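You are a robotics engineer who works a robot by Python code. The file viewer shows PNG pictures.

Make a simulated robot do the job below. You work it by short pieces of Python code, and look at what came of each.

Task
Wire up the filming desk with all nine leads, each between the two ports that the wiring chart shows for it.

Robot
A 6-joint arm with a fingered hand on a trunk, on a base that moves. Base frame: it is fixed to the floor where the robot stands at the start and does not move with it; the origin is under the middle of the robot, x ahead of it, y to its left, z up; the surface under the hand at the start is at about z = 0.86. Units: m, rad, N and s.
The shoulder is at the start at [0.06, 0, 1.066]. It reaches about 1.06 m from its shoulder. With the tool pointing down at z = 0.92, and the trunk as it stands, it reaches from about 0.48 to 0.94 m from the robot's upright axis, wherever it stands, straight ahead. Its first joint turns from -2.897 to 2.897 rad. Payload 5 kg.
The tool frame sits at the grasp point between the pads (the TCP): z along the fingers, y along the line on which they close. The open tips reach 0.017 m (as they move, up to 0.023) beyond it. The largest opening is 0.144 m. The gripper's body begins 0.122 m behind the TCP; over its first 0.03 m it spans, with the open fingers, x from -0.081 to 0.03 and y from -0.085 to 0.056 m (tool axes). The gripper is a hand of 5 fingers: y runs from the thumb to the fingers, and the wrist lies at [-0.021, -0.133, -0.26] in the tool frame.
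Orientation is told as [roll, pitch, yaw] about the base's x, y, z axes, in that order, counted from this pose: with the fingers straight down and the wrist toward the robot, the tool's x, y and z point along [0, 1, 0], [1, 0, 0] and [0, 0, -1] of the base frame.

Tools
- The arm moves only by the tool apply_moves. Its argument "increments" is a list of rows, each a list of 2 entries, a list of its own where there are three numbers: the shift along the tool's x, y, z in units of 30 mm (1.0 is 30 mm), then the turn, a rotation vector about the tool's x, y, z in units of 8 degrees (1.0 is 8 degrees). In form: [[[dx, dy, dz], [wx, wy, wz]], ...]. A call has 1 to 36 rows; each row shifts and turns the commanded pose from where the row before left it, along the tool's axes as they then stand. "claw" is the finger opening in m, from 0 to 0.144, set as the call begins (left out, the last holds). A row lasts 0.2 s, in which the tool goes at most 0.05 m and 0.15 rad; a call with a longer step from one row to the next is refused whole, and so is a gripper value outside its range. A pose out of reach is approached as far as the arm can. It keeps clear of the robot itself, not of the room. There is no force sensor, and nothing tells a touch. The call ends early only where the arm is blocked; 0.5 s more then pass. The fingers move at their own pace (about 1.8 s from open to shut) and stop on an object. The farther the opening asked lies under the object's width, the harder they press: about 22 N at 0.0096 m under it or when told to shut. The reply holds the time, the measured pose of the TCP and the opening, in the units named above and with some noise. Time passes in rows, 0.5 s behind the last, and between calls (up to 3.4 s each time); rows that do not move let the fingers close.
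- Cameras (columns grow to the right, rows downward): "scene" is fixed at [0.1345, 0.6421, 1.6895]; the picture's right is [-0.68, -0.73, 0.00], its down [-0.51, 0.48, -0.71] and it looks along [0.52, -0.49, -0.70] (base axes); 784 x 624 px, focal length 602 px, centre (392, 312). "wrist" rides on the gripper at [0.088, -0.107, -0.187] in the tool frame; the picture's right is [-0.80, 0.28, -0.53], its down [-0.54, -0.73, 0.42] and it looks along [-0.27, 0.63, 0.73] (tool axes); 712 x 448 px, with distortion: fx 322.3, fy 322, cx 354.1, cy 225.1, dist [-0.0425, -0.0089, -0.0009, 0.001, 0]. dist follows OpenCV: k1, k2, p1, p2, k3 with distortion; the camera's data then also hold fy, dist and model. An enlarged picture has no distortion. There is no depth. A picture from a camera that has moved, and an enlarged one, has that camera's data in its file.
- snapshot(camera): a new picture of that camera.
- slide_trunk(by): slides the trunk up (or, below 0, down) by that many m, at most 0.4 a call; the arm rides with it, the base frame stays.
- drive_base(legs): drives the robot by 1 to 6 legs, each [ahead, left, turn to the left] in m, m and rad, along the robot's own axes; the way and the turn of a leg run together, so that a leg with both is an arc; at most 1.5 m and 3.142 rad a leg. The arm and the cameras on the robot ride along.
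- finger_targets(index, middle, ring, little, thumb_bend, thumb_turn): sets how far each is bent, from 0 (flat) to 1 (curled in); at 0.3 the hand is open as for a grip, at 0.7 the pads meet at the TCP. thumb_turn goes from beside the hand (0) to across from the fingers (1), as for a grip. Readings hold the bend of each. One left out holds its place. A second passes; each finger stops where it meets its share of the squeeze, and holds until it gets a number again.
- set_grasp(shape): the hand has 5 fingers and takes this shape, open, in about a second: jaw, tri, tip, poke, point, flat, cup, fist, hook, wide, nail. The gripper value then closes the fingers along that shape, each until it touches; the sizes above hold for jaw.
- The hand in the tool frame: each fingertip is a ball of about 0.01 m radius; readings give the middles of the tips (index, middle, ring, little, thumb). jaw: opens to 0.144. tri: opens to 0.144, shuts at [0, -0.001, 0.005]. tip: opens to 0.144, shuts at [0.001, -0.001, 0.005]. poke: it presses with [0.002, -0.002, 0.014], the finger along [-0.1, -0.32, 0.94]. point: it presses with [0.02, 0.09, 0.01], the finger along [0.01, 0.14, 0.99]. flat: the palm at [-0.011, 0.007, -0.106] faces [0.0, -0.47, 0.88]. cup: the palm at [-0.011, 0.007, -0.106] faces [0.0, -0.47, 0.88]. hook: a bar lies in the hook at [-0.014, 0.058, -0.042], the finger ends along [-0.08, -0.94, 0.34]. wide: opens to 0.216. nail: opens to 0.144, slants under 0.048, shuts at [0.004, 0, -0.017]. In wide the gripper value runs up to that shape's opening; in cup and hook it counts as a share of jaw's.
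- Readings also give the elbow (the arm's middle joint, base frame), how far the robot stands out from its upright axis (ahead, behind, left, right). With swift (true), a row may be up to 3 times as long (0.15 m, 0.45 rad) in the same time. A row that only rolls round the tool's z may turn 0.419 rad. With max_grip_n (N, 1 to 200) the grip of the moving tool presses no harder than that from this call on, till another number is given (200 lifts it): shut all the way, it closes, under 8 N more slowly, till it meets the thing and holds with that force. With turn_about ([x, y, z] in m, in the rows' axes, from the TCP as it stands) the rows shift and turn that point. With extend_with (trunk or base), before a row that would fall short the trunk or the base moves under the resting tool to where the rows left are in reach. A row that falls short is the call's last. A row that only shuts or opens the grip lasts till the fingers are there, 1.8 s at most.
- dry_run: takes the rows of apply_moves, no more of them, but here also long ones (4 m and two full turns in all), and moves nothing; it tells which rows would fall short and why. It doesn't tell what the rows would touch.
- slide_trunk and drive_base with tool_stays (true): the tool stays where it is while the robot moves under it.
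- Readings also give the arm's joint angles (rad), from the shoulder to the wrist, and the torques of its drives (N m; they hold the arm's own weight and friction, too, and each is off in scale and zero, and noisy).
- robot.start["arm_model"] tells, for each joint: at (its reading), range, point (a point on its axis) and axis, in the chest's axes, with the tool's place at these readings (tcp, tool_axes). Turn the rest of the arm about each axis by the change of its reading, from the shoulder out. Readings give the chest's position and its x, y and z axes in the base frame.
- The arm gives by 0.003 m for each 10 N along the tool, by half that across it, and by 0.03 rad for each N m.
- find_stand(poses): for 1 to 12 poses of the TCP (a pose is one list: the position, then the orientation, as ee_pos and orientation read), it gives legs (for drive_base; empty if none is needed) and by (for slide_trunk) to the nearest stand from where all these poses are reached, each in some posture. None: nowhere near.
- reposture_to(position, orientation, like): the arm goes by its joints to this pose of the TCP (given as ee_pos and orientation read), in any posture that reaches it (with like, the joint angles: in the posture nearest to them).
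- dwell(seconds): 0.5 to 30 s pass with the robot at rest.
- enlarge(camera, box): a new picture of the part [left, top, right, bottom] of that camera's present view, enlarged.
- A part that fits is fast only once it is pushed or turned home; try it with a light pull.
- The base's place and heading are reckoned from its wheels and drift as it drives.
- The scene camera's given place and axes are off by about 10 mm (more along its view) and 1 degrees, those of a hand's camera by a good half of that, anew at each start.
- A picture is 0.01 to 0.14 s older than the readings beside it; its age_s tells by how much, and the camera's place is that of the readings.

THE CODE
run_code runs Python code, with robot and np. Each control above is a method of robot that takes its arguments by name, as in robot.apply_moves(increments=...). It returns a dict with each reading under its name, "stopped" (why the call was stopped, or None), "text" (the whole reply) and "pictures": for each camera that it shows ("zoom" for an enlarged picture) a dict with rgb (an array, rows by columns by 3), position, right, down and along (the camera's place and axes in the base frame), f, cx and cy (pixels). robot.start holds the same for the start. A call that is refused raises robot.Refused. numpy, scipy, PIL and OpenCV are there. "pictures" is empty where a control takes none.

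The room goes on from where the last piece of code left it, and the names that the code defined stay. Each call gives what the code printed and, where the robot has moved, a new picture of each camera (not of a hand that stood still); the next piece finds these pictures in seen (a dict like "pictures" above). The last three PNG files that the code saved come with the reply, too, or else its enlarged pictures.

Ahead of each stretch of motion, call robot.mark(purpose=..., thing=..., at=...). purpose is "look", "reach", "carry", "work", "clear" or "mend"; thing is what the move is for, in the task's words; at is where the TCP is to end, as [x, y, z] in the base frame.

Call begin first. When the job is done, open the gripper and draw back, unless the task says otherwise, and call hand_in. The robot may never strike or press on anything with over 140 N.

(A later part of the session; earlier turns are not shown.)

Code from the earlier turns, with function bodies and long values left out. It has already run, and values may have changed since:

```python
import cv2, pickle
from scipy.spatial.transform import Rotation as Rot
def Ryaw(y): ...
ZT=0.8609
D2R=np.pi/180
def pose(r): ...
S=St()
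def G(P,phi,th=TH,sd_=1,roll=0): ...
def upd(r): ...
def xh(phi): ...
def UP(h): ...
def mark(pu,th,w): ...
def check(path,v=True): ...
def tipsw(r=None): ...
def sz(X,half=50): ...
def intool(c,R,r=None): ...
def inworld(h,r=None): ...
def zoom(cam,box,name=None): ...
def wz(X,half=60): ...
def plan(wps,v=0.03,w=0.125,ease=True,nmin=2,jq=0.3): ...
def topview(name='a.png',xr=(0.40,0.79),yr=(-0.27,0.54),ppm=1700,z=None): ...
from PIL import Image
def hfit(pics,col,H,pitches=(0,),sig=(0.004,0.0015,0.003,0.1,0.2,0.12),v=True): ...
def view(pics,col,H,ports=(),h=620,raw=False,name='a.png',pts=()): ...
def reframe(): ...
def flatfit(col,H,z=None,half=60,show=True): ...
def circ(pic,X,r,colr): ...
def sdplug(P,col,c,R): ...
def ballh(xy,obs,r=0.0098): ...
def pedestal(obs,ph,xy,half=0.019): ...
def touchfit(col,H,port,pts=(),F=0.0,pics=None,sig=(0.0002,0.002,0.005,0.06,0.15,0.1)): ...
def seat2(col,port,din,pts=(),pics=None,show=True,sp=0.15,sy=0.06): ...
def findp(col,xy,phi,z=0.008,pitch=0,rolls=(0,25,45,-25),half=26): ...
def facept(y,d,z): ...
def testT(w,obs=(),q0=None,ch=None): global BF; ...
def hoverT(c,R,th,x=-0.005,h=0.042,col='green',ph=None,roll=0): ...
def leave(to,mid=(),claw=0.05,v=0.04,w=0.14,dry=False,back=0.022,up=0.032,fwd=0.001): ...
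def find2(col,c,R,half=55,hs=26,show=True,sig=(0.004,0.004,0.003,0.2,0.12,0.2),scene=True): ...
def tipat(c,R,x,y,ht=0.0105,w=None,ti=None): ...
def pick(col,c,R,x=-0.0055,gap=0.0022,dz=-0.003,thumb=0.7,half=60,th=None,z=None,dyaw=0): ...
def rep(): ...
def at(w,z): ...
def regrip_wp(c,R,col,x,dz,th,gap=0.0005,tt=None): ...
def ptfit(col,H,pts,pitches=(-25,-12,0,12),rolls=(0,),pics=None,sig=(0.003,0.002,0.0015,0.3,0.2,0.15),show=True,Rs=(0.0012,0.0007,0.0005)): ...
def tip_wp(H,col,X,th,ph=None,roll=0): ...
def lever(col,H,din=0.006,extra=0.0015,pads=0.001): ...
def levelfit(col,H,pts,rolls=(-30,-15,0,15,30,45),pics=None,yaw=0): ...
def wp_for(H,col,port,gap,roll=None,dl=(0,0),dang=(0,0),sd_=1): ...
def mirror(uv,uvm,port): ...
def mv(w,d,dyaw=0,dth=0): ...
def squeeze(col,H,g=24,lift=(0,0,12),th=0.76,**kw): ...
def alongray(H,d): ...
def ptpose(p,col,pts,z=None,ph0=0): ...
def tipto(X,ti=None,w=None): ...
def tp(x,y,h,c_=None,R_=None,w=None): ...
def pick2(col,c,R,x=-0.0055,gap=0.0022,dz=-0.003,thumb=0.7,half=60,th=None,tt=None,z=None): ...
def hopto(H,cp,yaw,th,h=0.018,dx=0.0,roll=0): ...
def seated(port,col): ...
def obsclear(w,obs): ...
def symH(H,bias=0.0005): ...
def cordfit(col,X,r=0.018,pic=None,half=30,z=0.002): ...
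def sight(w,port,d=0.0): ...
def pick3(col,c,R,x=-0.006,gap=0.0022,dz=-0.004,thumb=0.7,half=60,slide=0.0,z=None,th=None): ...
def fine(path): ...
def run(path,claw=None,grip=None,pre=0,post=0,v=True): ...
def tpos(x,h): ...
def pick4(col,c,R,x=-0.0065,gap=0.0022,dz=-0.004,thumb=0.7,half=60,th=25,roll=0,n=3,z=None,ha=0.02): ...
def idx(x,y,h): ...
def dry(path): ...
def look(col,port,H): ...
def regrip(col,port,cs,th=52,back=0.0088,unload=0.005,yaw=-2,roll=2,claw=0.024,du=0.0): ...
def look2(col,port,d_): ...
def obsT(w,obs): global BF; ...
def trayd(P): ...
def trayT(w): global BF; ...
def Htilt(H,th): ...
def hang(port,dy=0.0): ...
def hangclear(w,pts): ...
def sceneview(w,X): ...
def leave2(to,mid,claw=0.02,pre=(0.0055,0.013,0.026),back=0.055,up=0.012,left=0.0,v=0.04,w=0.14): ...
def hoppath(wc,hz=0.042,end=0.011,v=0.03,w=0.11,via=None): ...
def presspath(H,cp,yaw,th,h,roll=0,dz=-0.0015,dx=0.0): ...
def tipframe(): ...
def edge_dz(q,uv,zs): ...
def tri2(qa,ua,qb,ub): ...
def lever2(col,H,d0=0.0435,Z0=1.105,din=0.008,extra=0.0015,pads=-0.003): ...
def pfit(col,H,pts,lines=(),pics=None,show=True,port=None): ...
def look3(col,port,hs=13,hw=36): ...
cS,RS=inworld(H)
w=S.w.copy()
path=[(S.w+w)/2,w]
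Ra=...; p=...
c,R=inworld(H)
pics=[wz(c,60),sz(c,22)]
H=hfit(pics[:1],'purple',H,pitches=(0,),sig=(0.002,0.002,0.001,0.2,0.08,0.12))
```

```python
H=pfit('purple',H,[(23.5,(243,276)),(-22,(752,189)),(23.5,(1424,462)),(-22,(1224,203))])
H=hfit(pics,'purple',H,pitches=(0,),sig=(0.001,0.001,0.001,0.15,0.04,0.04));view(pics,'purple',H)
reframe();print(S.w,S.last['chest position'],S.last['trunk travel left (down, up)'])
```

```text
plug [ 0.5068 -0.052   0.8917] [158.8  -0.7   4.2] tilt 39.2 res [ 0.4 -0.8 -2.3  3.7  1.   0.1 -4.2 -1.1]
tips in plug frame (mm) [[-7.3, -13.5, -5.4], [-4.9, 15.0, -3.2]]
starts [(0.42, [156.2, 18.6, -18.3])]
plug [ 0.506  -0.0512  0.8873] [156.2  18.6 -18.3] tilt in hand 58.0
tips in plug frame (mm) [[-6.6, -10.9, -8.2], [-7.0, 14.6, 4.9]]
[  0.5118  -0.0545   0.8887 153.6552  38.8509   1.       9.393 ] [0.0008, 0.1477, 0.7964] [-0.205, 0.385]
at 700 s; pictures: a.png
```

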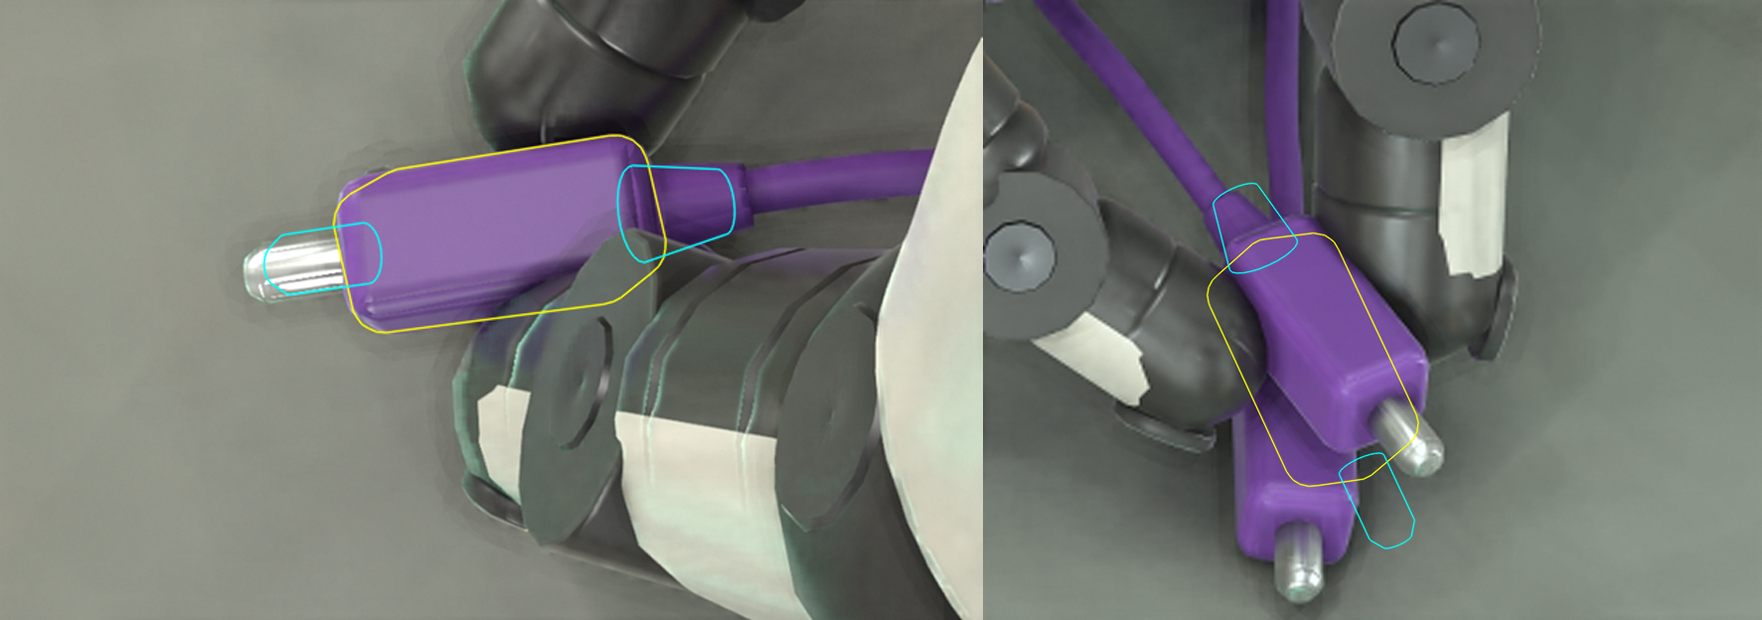

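```python
H=pfit('purple',intool(np.array([0.5068,-0.052,0.8917]),Rot.from_euler('ZYX',[158.8,-0.7,4.2],degrees=True).as_matrix()),[(23.5,(243,276)),(-22,(752,189)),(23.5,(1424,462)),(-22,(1224,203))],show=False)
wps=[G([0.512,-0.03,0.94],135,42,1,5),G([0.525,0.03,1.01],108,55,1,0),G([0.54,0.085,1.08],85,68,1,0)]
path=plan(wps,v=0.028,w=0.12);b=check(path)
if dry(path):
    mark('carry',S.thing,wps[-1]);run(path);rep()
    p=zoom('scene',[380,150,640,370]);Image.fromarray(p['rgb']).save('a.png')
```

```text
plug [ 0.5068 -0.052   0.8917] [158.8  -0.7   4.2] tilt 39.2 res [ 0.4 -0.8 -2.3  3.7  1.   0.1 -4.2 -1.1]
tips in plug frame (mm) [[-7.3, -13.5, -5.4], [-4.9, 15.0, -3.2]]
rows 13 clear rack/shelf/chart/table [0.118 0.063 0.125 0.028] [(0, 67), (0, 66), (8, 4), (0, 11)] lim 0.19 q6 1.89 dq 0.15 err 0.0000 [ 0.7  -0.    1.53  0.4   1.89 -0.43]
dry: every row is in reach
t 702.9 err mm [-0.9 -3.1  0.1] mrad [16. -2.  6.] w 0.0136 tq [-0.81, -16.83, 0.96, -16.76, 3.33, 1.31, -0.28]
702.9 [0.0085, 0.0104, 0.0041] [-0.0034, -0.0157, 0.0052] [0.7, 1.0, 1.0, 1.0, 0.7, 1.0] F [12.   2.3  0.9] h [219.  218.8] dist 28.7 0.0136
at 703 s; pictures: scene, wrist, a.png
```

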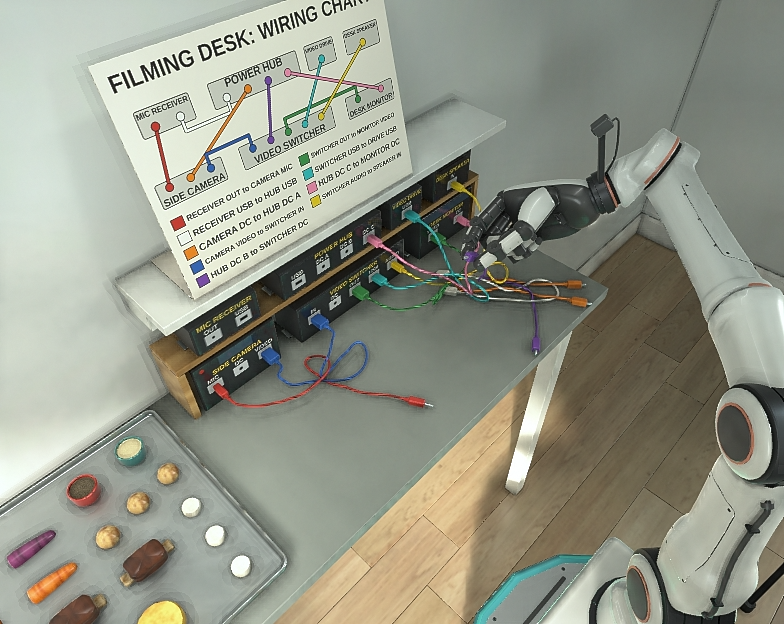

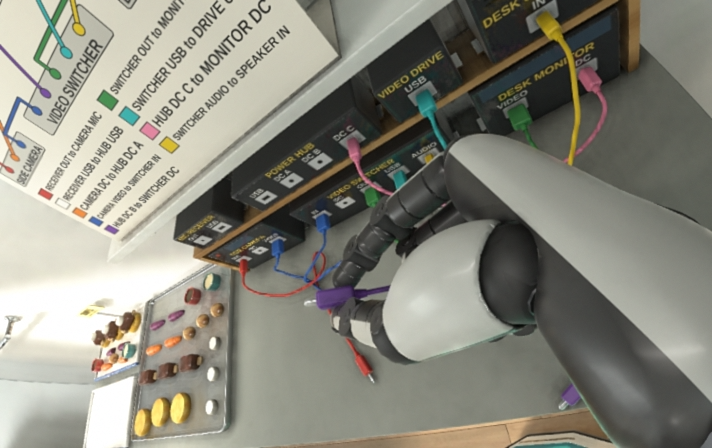

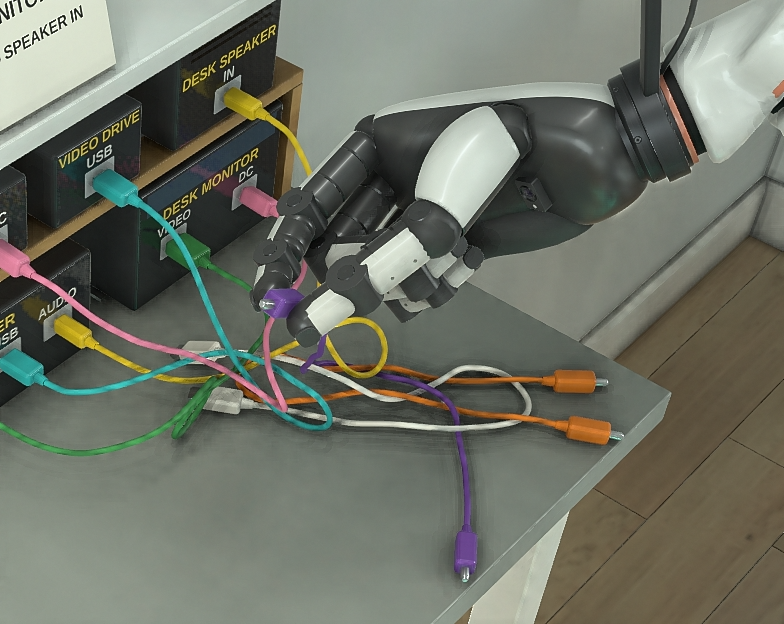

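```python
p=sz(np.array([0.60,-0.07,ZT+0.01]),62)
Image.fromarray(cv2.resize(p['rgb'],None,fx=1200/p['rgb'].shape[1],fy=1200/p['rgb'].shape[1],interpolation=cv2.INTER_CUBIC)).save('a.png')
topview('b.png',xr=(0.42,0.79),yr=(-0.27,0.15),ppm=2300)
```

```text
at 703 s; pictures: a.png, b.png
```

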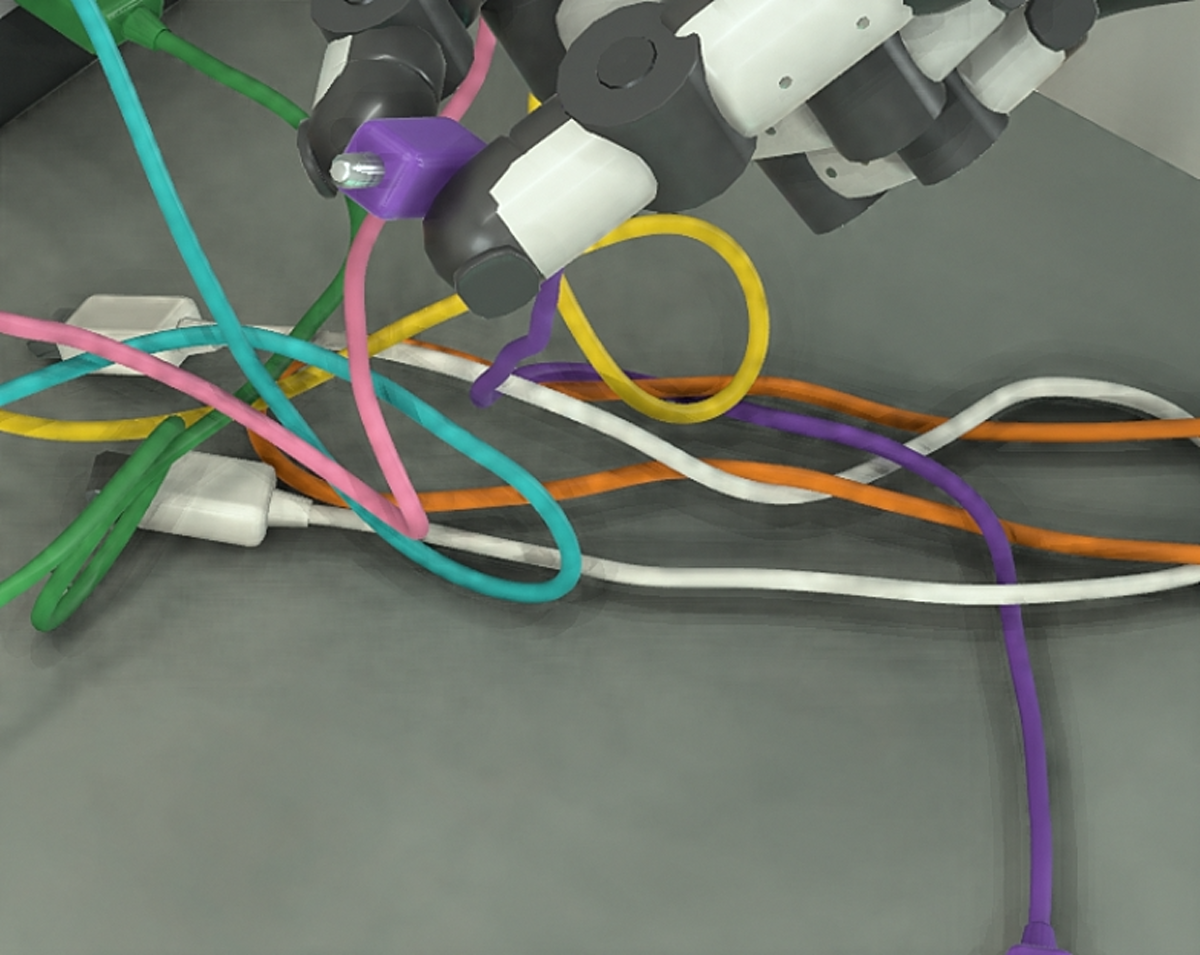

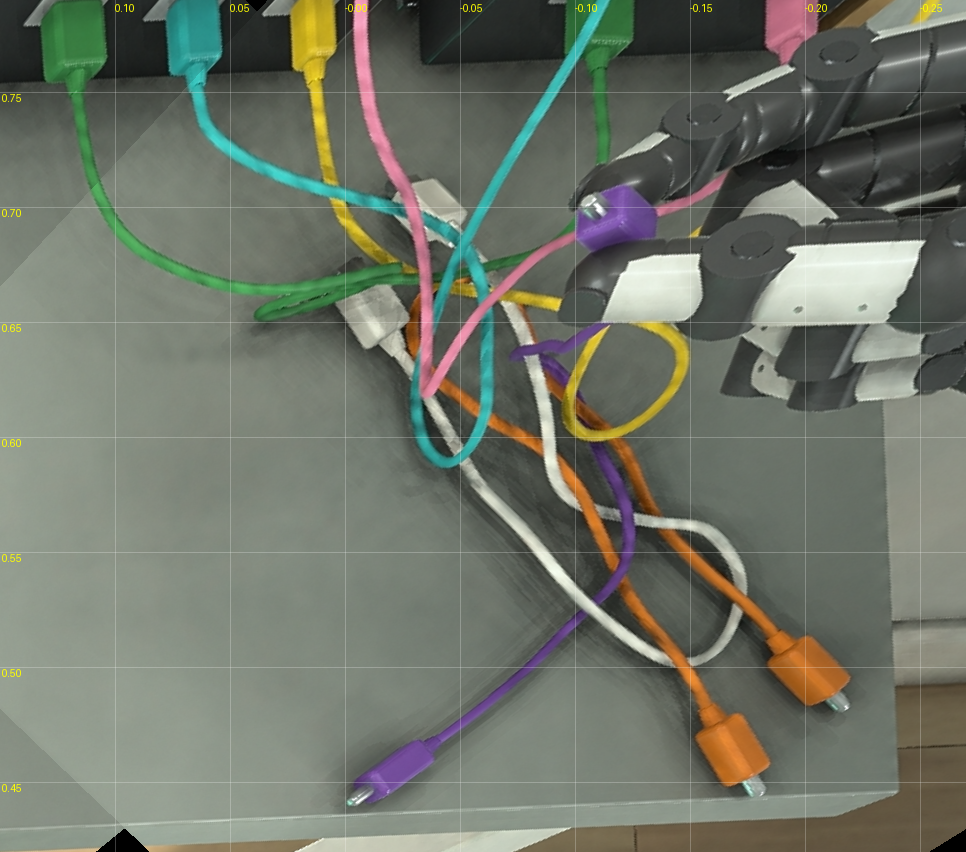

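```python
wps=[G([0.60,0.125,1.11],74,70,1,0),G([0.63,0.19,1.15],66,72,1,0)]
path=plan(wps,v=0.022,w=0.12);b=check(path)
if b[0][:3].min()>0.02 and dry(path):
    mark('carry',S.thing,wps[-1]);run(path);rep()
    p=zoom('scene',[360,170,620,390]);Image.fromarray(cv2.resize(p['rgb'],None,fx=1.5,fy=1.5,interpolation=cv2.INTER_CUBIC)).save('a.png')
```

```text
rows 9 clear rack/shelf/chart/table [0.111 0.056 0.065 0.171] [(6, 9), (8, 9), (8, 9), (0, 13)] lim 1.02 q6 1.27 dq 0.11 err 0.0000 [ 0.35 -0.15  1.54  0.5   1.27  0.35]
dry: every row is in reach
t 705.5 err mm [-3.9 -3.6  3.3] mrad [13. -3.  5.] w 0.0132 tq [-0.18, -14.63, 0.74, -18.36, 2.59, -0.53, -0.43]
705.5 [0.0085, 0.0104, 0.0041] [-0.0034, -0.0157, 0.0052] [0.7, 1.0, 1.0, 1.0, 0.7, 1.0] F [21.3  3.7 -0.4] h [292.1 292. ] dist 28.7 0.0132
at 706 s; pictures: scene, wrist, a.png
```

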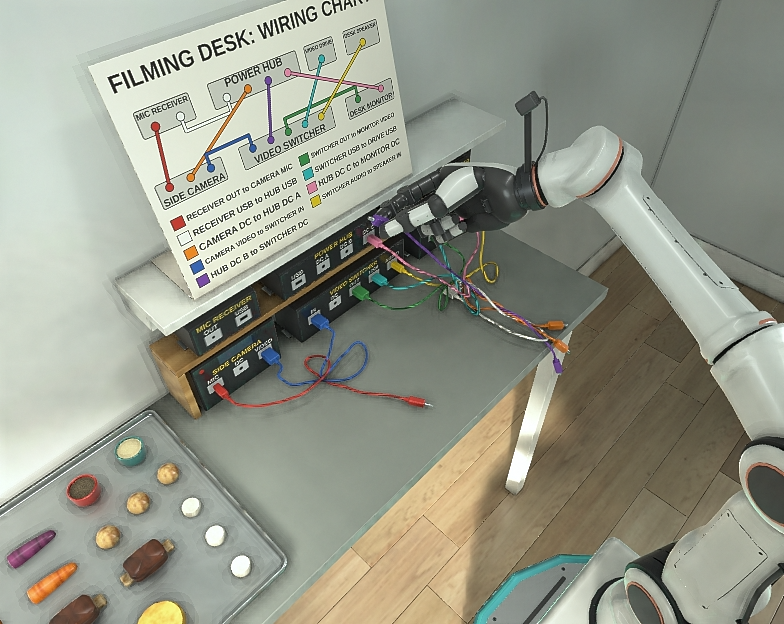

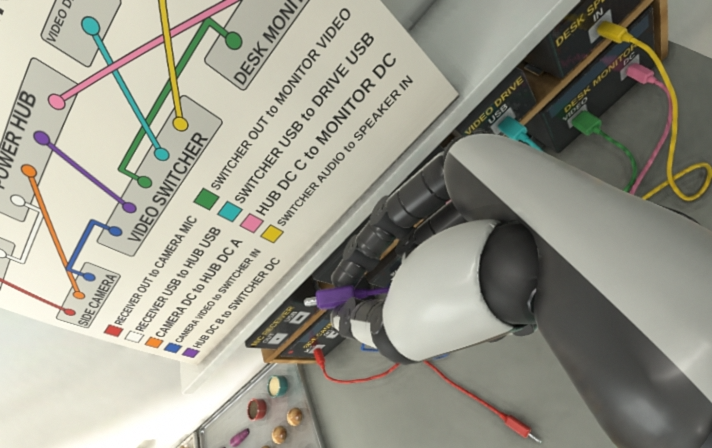

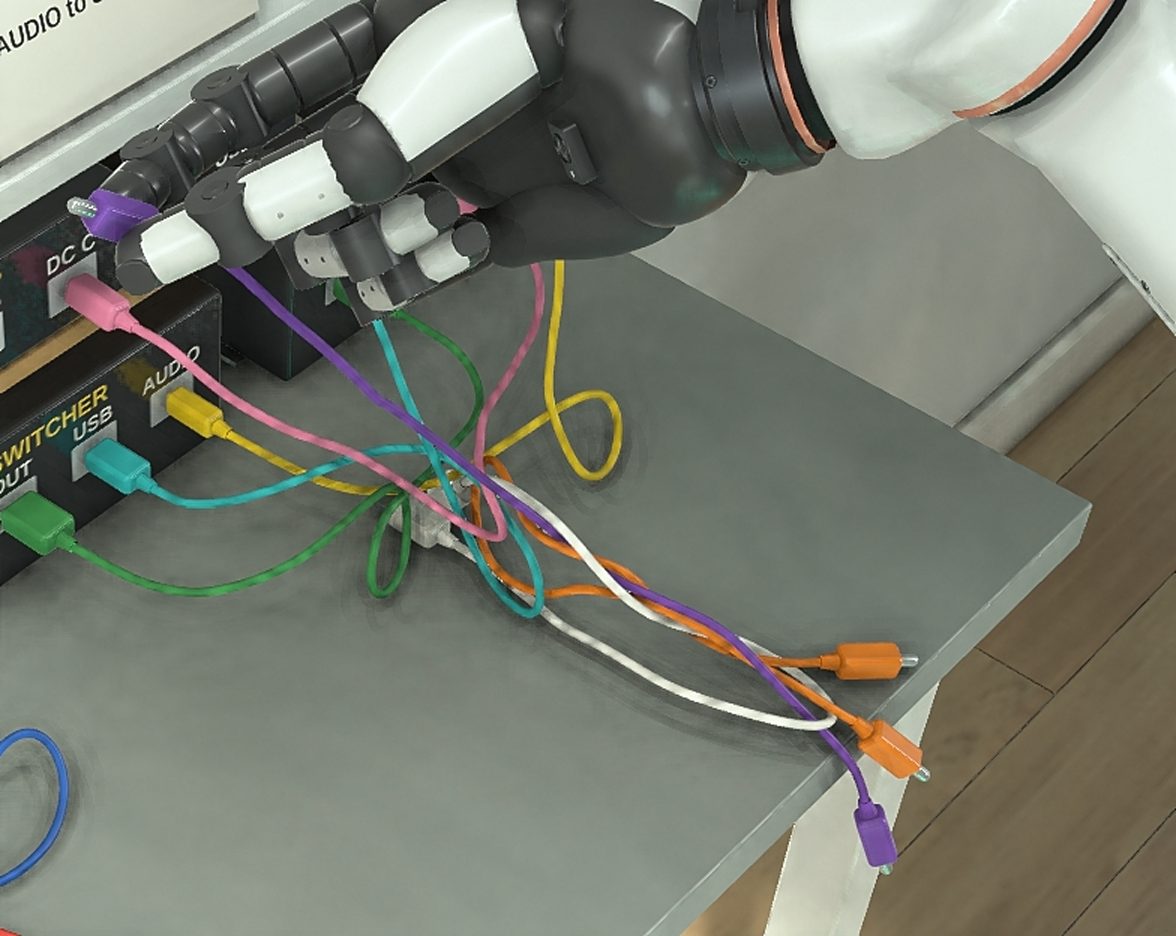

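```python
wps=[G([0.645,0.27,1.115],64,66,1,0),G([0.655,0.36,1.05],62,58,1,0)]
path=plan(wps,v=0.02,w=0.12);b=check(path)
if b[0][:3].min()>0.015 and dry(path):
    mark('carry',S.thing,wps[-1]);run(path);rep()
    p=zoom('scene',[340,190,600,410]);Image.fromarray(cv2.resize(p['rgb'],None,fx=1.5,fy=1.5,interpolation=cv2.INTER_CUBIC)).save('a.png')
```

```text
rows 12 clear rack/shelf/chart/table [0.063 0.027 0.04  0.154] [(11, 2), (7, 3), (6, 3), (11, 13)] lim 0.93 q6 0.90 dq 0.08 err 0.0000 [-0.21 -0.13  1.64 -0.1   0.9   1.11]
dry: every row is in reach
t 710.0 err mm [-3.2 -2.6  5.5] mrad [13. -3.  8.] w 0.0132 tq [0.02, -15.4, 0.98, -20.04, 0.16, -2.03, -0.32]
710.0 [0.0085, 0.0104, 0.0041] [-0.0034, -0.0157, 0.0052] [0.7, 1.0, 1.0, 1.0, 0.7, 1.0] F [27.1  2.7 -3.4] h [194.3 194.1] dist 28.7 0.0132
at 710 s; pictures: scene, wrist, a.png
```

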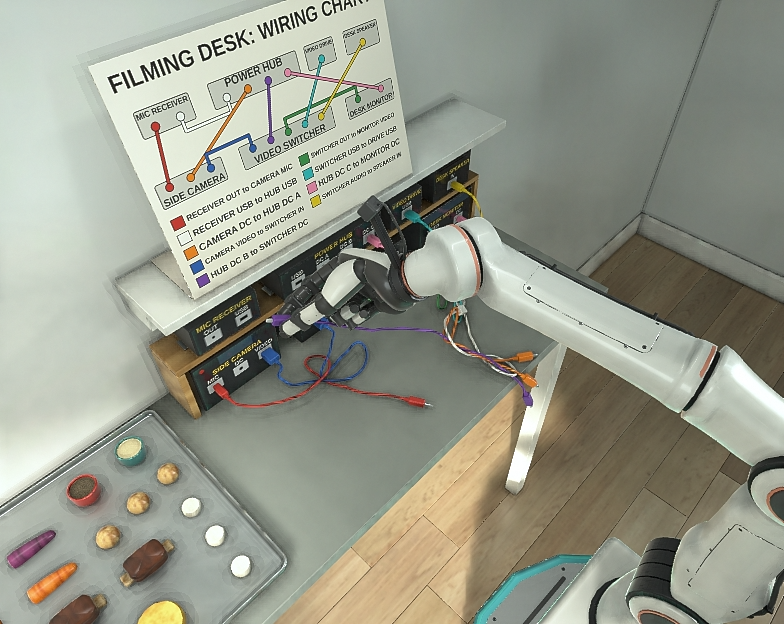

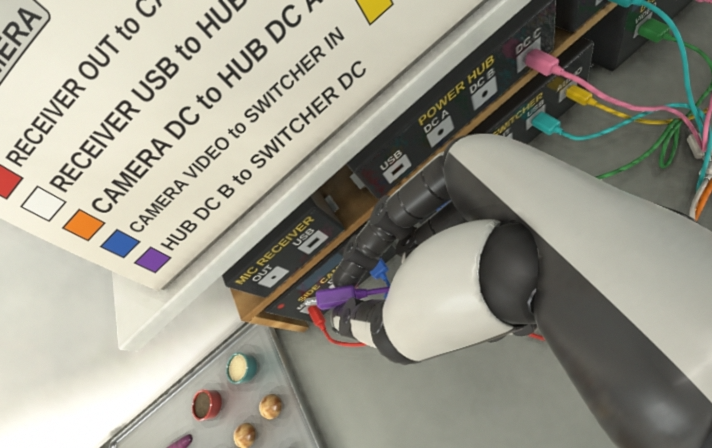

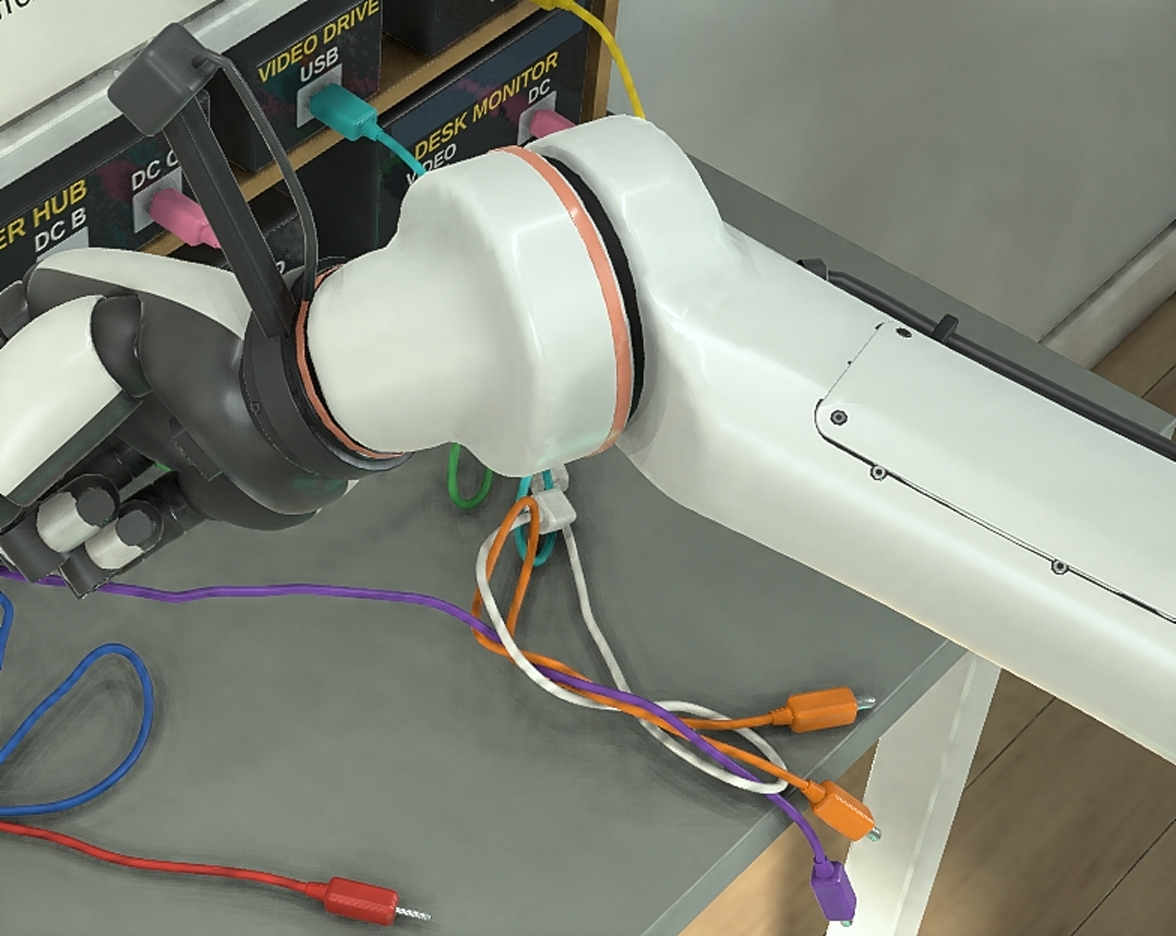

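```python
wps=[G([0.672,0.43,1.02],60,54,1,0),G([0.69,0.50,1.005],58,50,1,0)]
path=plan(wps,v=0.02,w=0.12);b=check(path)
if b[0][:3].min()>0.015 and dry(path):
    mark('carry',S.thing,wps[-1]);run(path);rep()
    p=zoom('scene',[330,230,570,440]);Image.fromarray(cv2.resize(p['rgb'],None,fx=1.5,fy=1.5,interpolation=cv2.INTER_CUBIC)).save('a.png')
```

```text
rows 10 clear rack/shelf/chart/table [0.024 0.023 0.045 0.122] [(9, 2), (9, 4), (9, 4), (9, 13)] lim 0.93 q6 0.89 dq 0.08 err 0.0000 [-0.54  0.16  1.36 -0.62  1.07  1.59]
dry: every row is in reach
t 712.7 err mm [-4.5 -0.2  7.1] mrad [13. -6. 13.] w 0.0132 tq [-0.95, -21.54, 0.36, -19.32, -1.17, -2.02, -0.42]
712.7 [0.0085, 0.0104, 0.0041] [-0.0034, -0.0157, 0.0052] [0.7, 1.0, 1.0, 1.0, 0.7, 1.0] F [22.9  4.3 -0.2] h [150.9 150.7] dist 28.7 0.0132
at 713 s; pictures: scene, wrist, a.png
```

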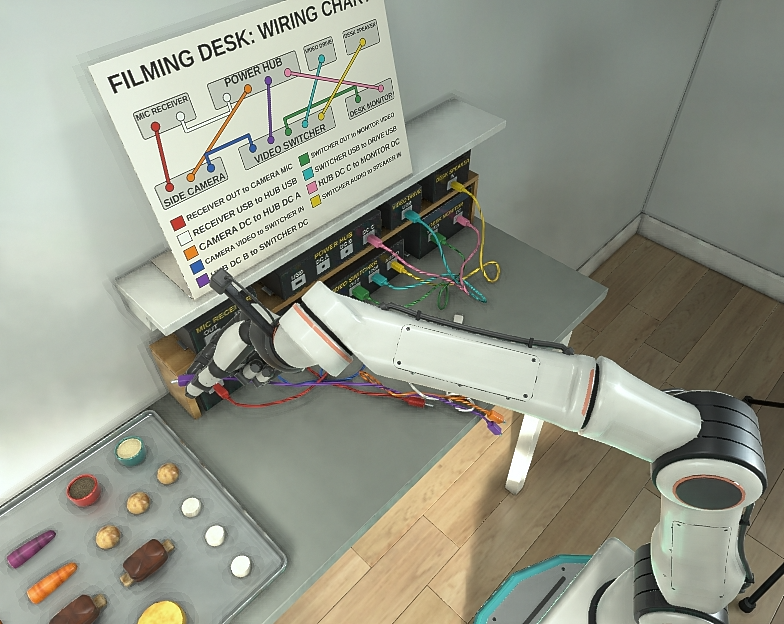

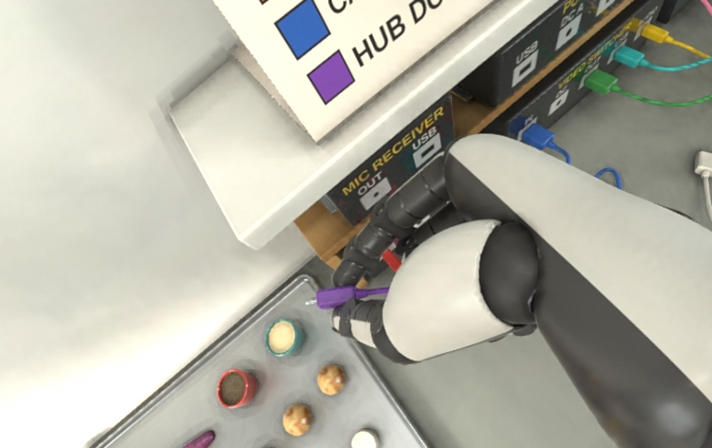

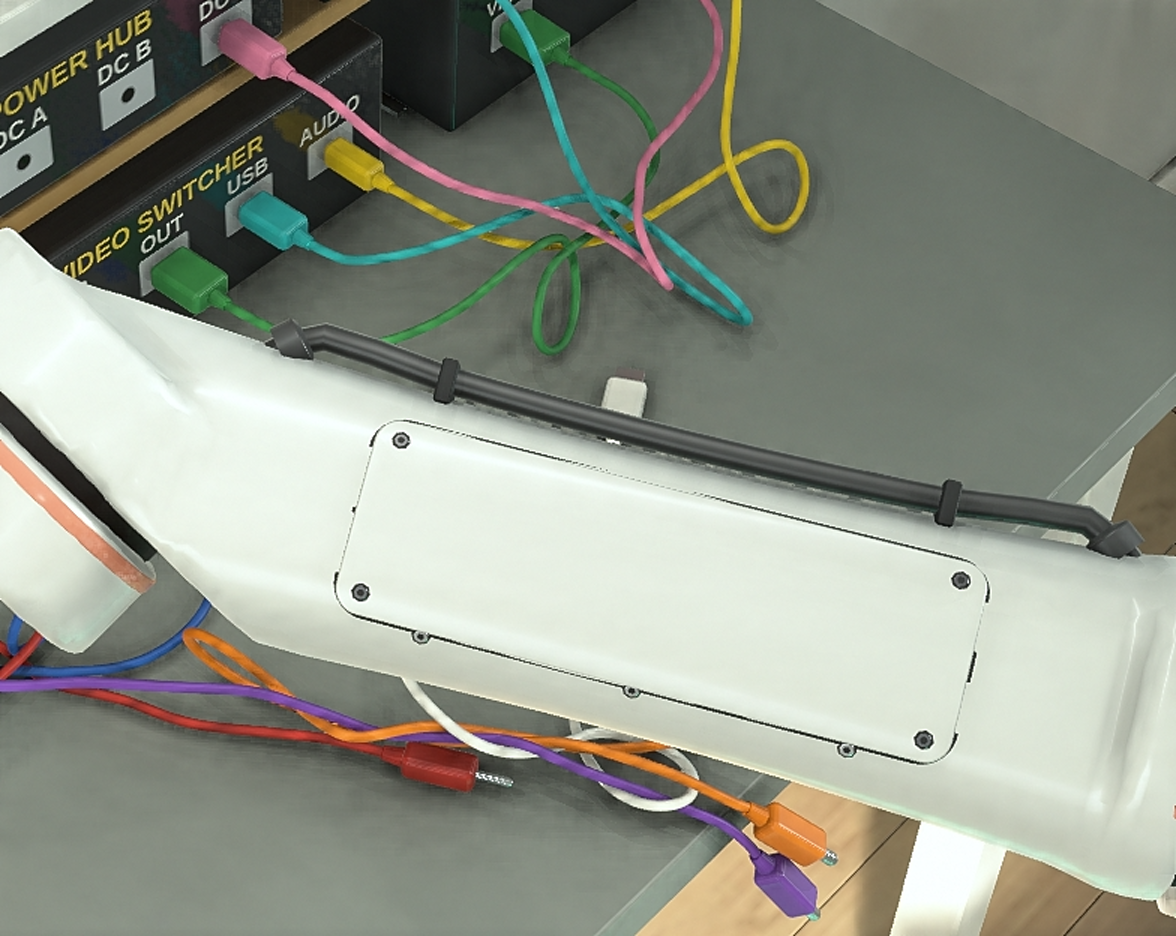

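```python
wps=[G([0.683,0.54,1.075],57,56,1,0),G([0.68,0.575,1.16],56,64,1,0)]
path=plan(wps,v=0.02,w=0.12);b=check(path)
if b[0][:3].min()>0.015 and dry(path):
    mark('carry',S.thing,wps[-1]);run(path);rep()
    p=zoom('scene',[300,270,540,480]);Image.fromarray(cv2.resize(p['rgb'],None,fx=1.5,fy=1.5,interpolation=cv2.INTER_CUBIC)).save('a.png')
```

```text
rows 11 clear rack/shelf/chart/table [ 0.025 -0.007  0.019  0.129] [(0, 2), (5, 3), (3, 4), (0, 13)] lim 0.94 q6 1.08 dq 0.05 err 0.0000 [-0.66  0.25  0.98 -0.69  1.21  1.71]
at 713 s; pictures: none, as the robot has not moved
```

```python
wps=[G([0.668,0.535,1.04],57,53,1,0),G([0.652,0.565,1.10],56,59,1,0),G([0.65,0.59,1.17],55,65,1,0)]
path=plan(wps,v=0.02,w=0.12);b=check(path)
if b[0][:3].min()>0.015 and dry(path):
    mark('carry',S.thing,wps[-1]);run(path);rep()
    p=zoom('scene',[300,270,540,480]);Image.fromarray(cv2.resize(p['rgb'],None,fx=1.5,fy=1.5,interpolation=cv2.INTER_CUBIC)).save('a.png')
```

```text
rows 12 clear rack/shelf/chart/table [0.028 0.02  0.039 0.127] [(0, 2), (5, 3), (2, 4), (0, 13)] lim 0.98 q6 1.08 dq 0.05 err 0.0000 [-0.73  0.21  1.02 -0.78  1.23  1.8 ]
dry: every row is in reach
t 715.9 err mm [-6.8 -4.3  7.2] mrad [11. -7. 13.] w 0.0132 tq [0.24, -22.04, 0.71, -17.75, -1.47, -2.51, -0.3]
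715.9 [0.0085, 0.0104, 0.0041] [-0.0034, -0.0157, 0.0052] [0.7, 1.0, 1.0, 1.0, 0.7, 1.0] F [24.6  8.   5.6] h [316.  315.8] dist 28.7 0.0132
at 716 s; pictures: scene, wrist, a.png
```

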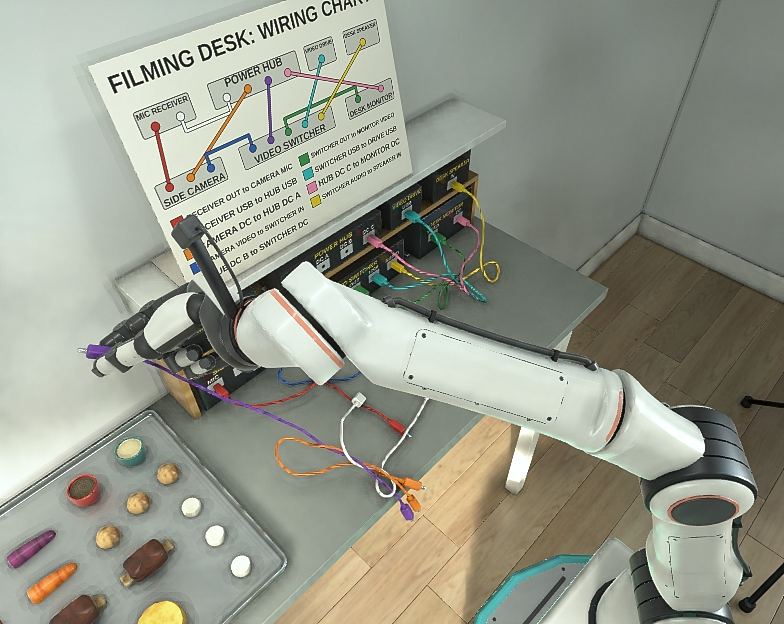

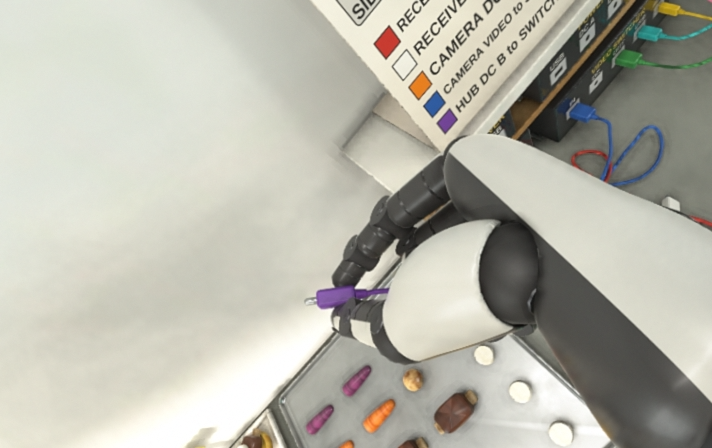

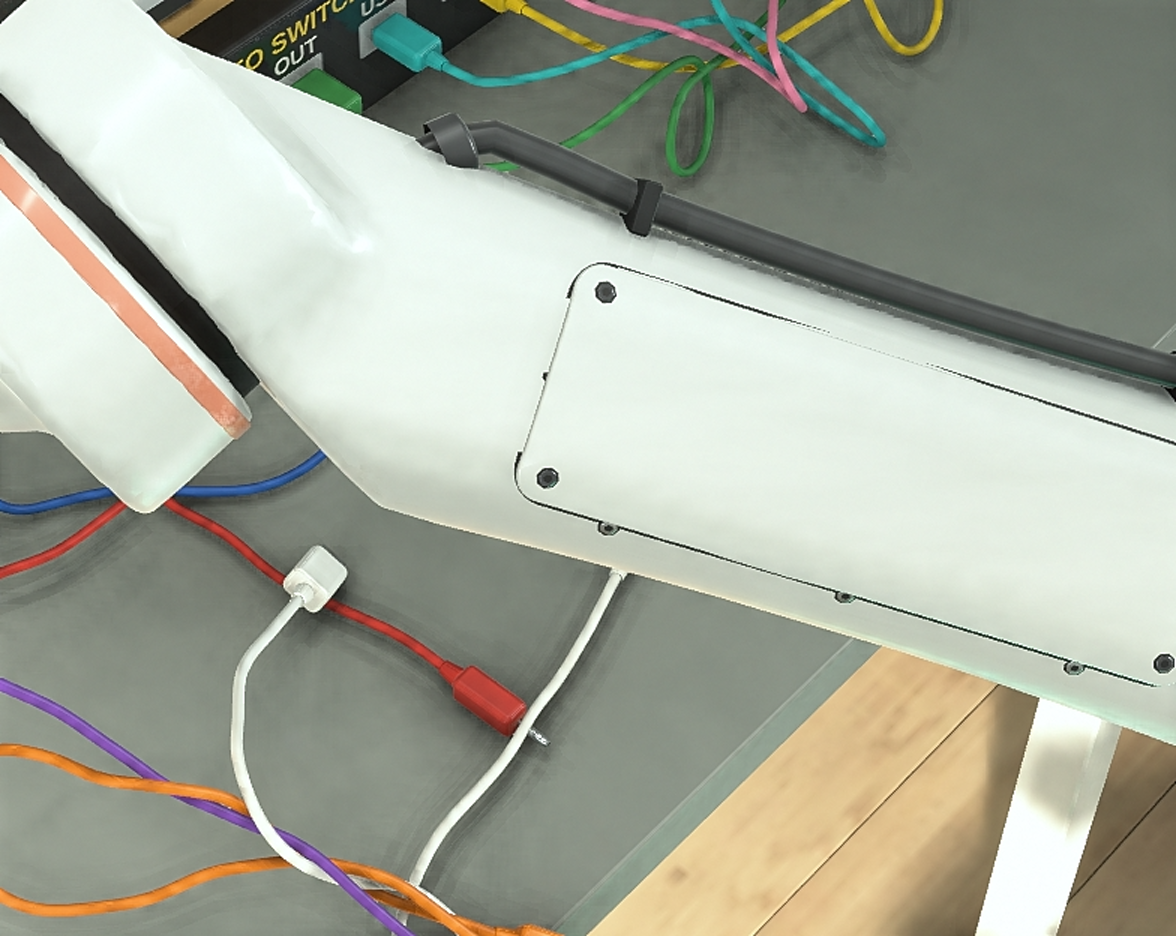

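```python
p=zoom('scene',[260,400,450,540]);Image.fromarray(cv2.resize(p['rgb'],None,fx=1.7,fy=1.7,interpolation=cv2.INTER_CUBIC)).save('a.png')
topview('b.png',xr=(0.36,0.79),yr=(0.0,0.56),ppm=2000)
print(tipsw()[[0,4]])
```

```text
[[0.6549 0.5777 1.1772]
 [0.6312 0.5939 1.177 ]]
at 716 s; pictures: a.png, b.png
```

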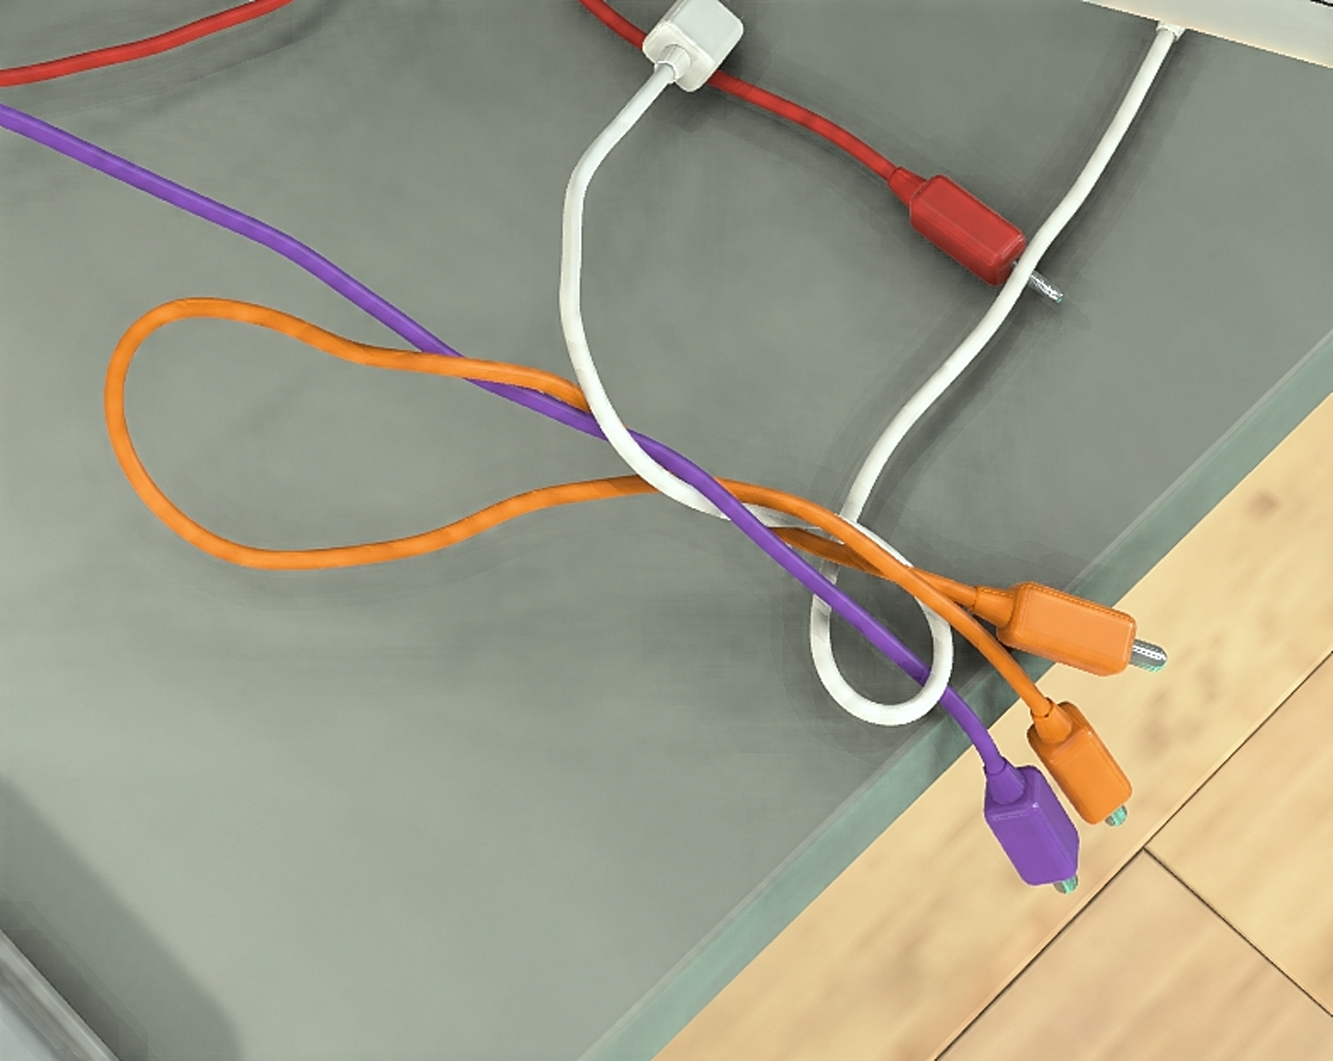

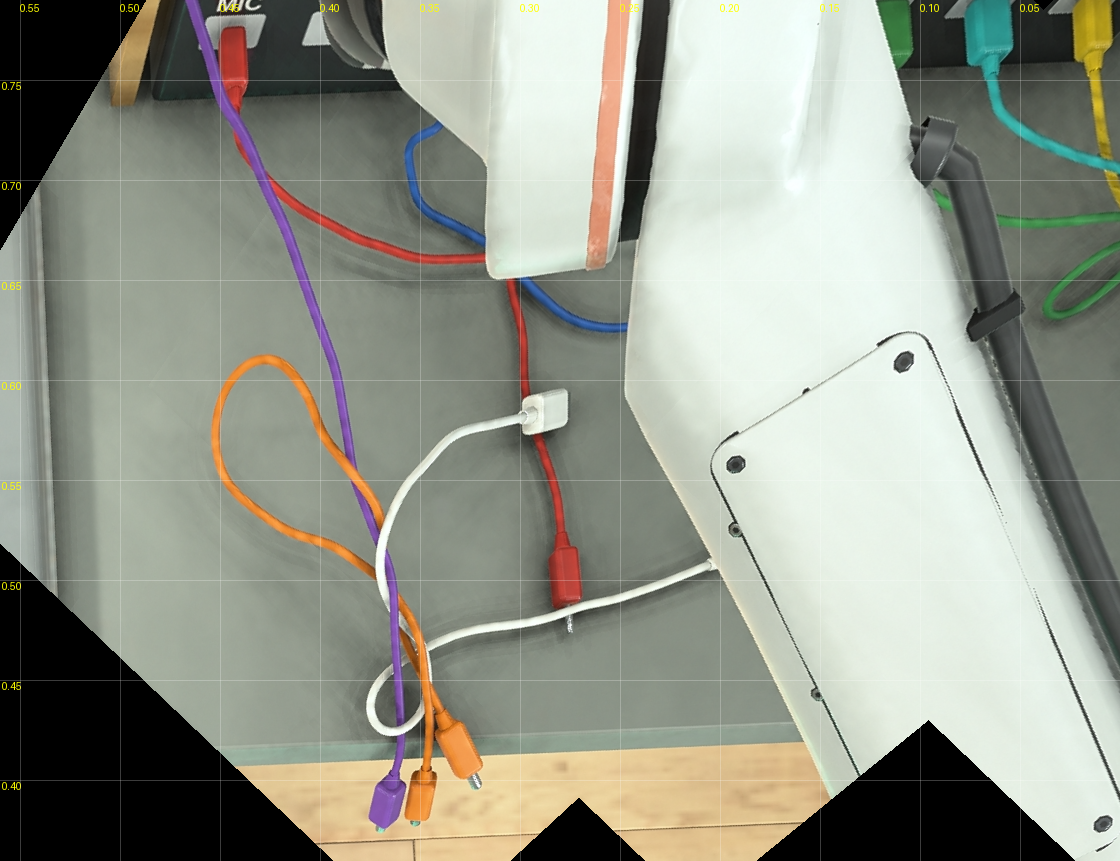

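```python
wA=G([0.668,0.53,1.245],40,71,1,0);wB=G([0.71,0.43,1.30],18,78,1,0);wC=G([0.735,0.36,1.335],6,82,1,0)
path=plan([wA,wB,wC],v=0.02,w=0.1);b=check(path)
E=np.array([0.422,0.36,ZT]);print([round(float(np.linalg.norm(a[:3]-E)),3) for a in path])
path=plan([wA,(wA+wB)/2],v=0.02,w=0.1);b=check(path)
if b[0][:3].min()>0.015 and dry(path):
    mark('mend',S.thing,path[-1]);run(path);rep()
    p=zoom('scene',[260,380,470,540]);Image.fromarray(cv2.resize(p['rgb'],None,fx=1.5,fy=1.5,interpolation=cv2.INTER_CUBIC)).save('a.png')
```

```text
rows 19 clear rack/shelf/chart/table [0.117 0.052 0.015 0.27 ] [(0, 9), (0, 9), (18, 0), (0, 13)] lim 0.09 q6 1.25 dq 0.22 err 0.0268 [-0.65  0.59  0.18 -1.6   1.88  1.93]
[0.451, 0.459, 0.467, 0.475, 0.483, 0.49, 0.496, 0.503, 0.509, 0.516, 0.524, 0.532, 0.537, 0.539, 0.545, 0.55, 0.559, 0.565, 0.568]
rows 10 clear rack/shelf/chart/table [0.117 0.053 0.037 0.27 ] [(0, 9), (0, 9), (9, 0), (0, 13)] lim 0.65 q6 1.25 dq 0.06 err 0.0000 [-0.74  0.32  0.68 -1.23  1.58  2.  ]
dry: every row is in reach
t 719.1 err mm [-5.5 -4.5  5.9] mrad [13. -8.  4.] w 0.0132 tq [-0.41, -20.97, 0.87, -16.15, -2.41, -2.58, -0.44]
719.1 [0.0085, 0.0104, 0.0041] [-0.0034, -0.0157, 0.0052] [0.7, 1.0, 1.0, 1.0, 0.7, 1.0] F [26.2  2.3  9.6] h [417.1 417.1] dist 28.7 0.0132
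at 719 s; pictures: scene, wrist, a.png
```

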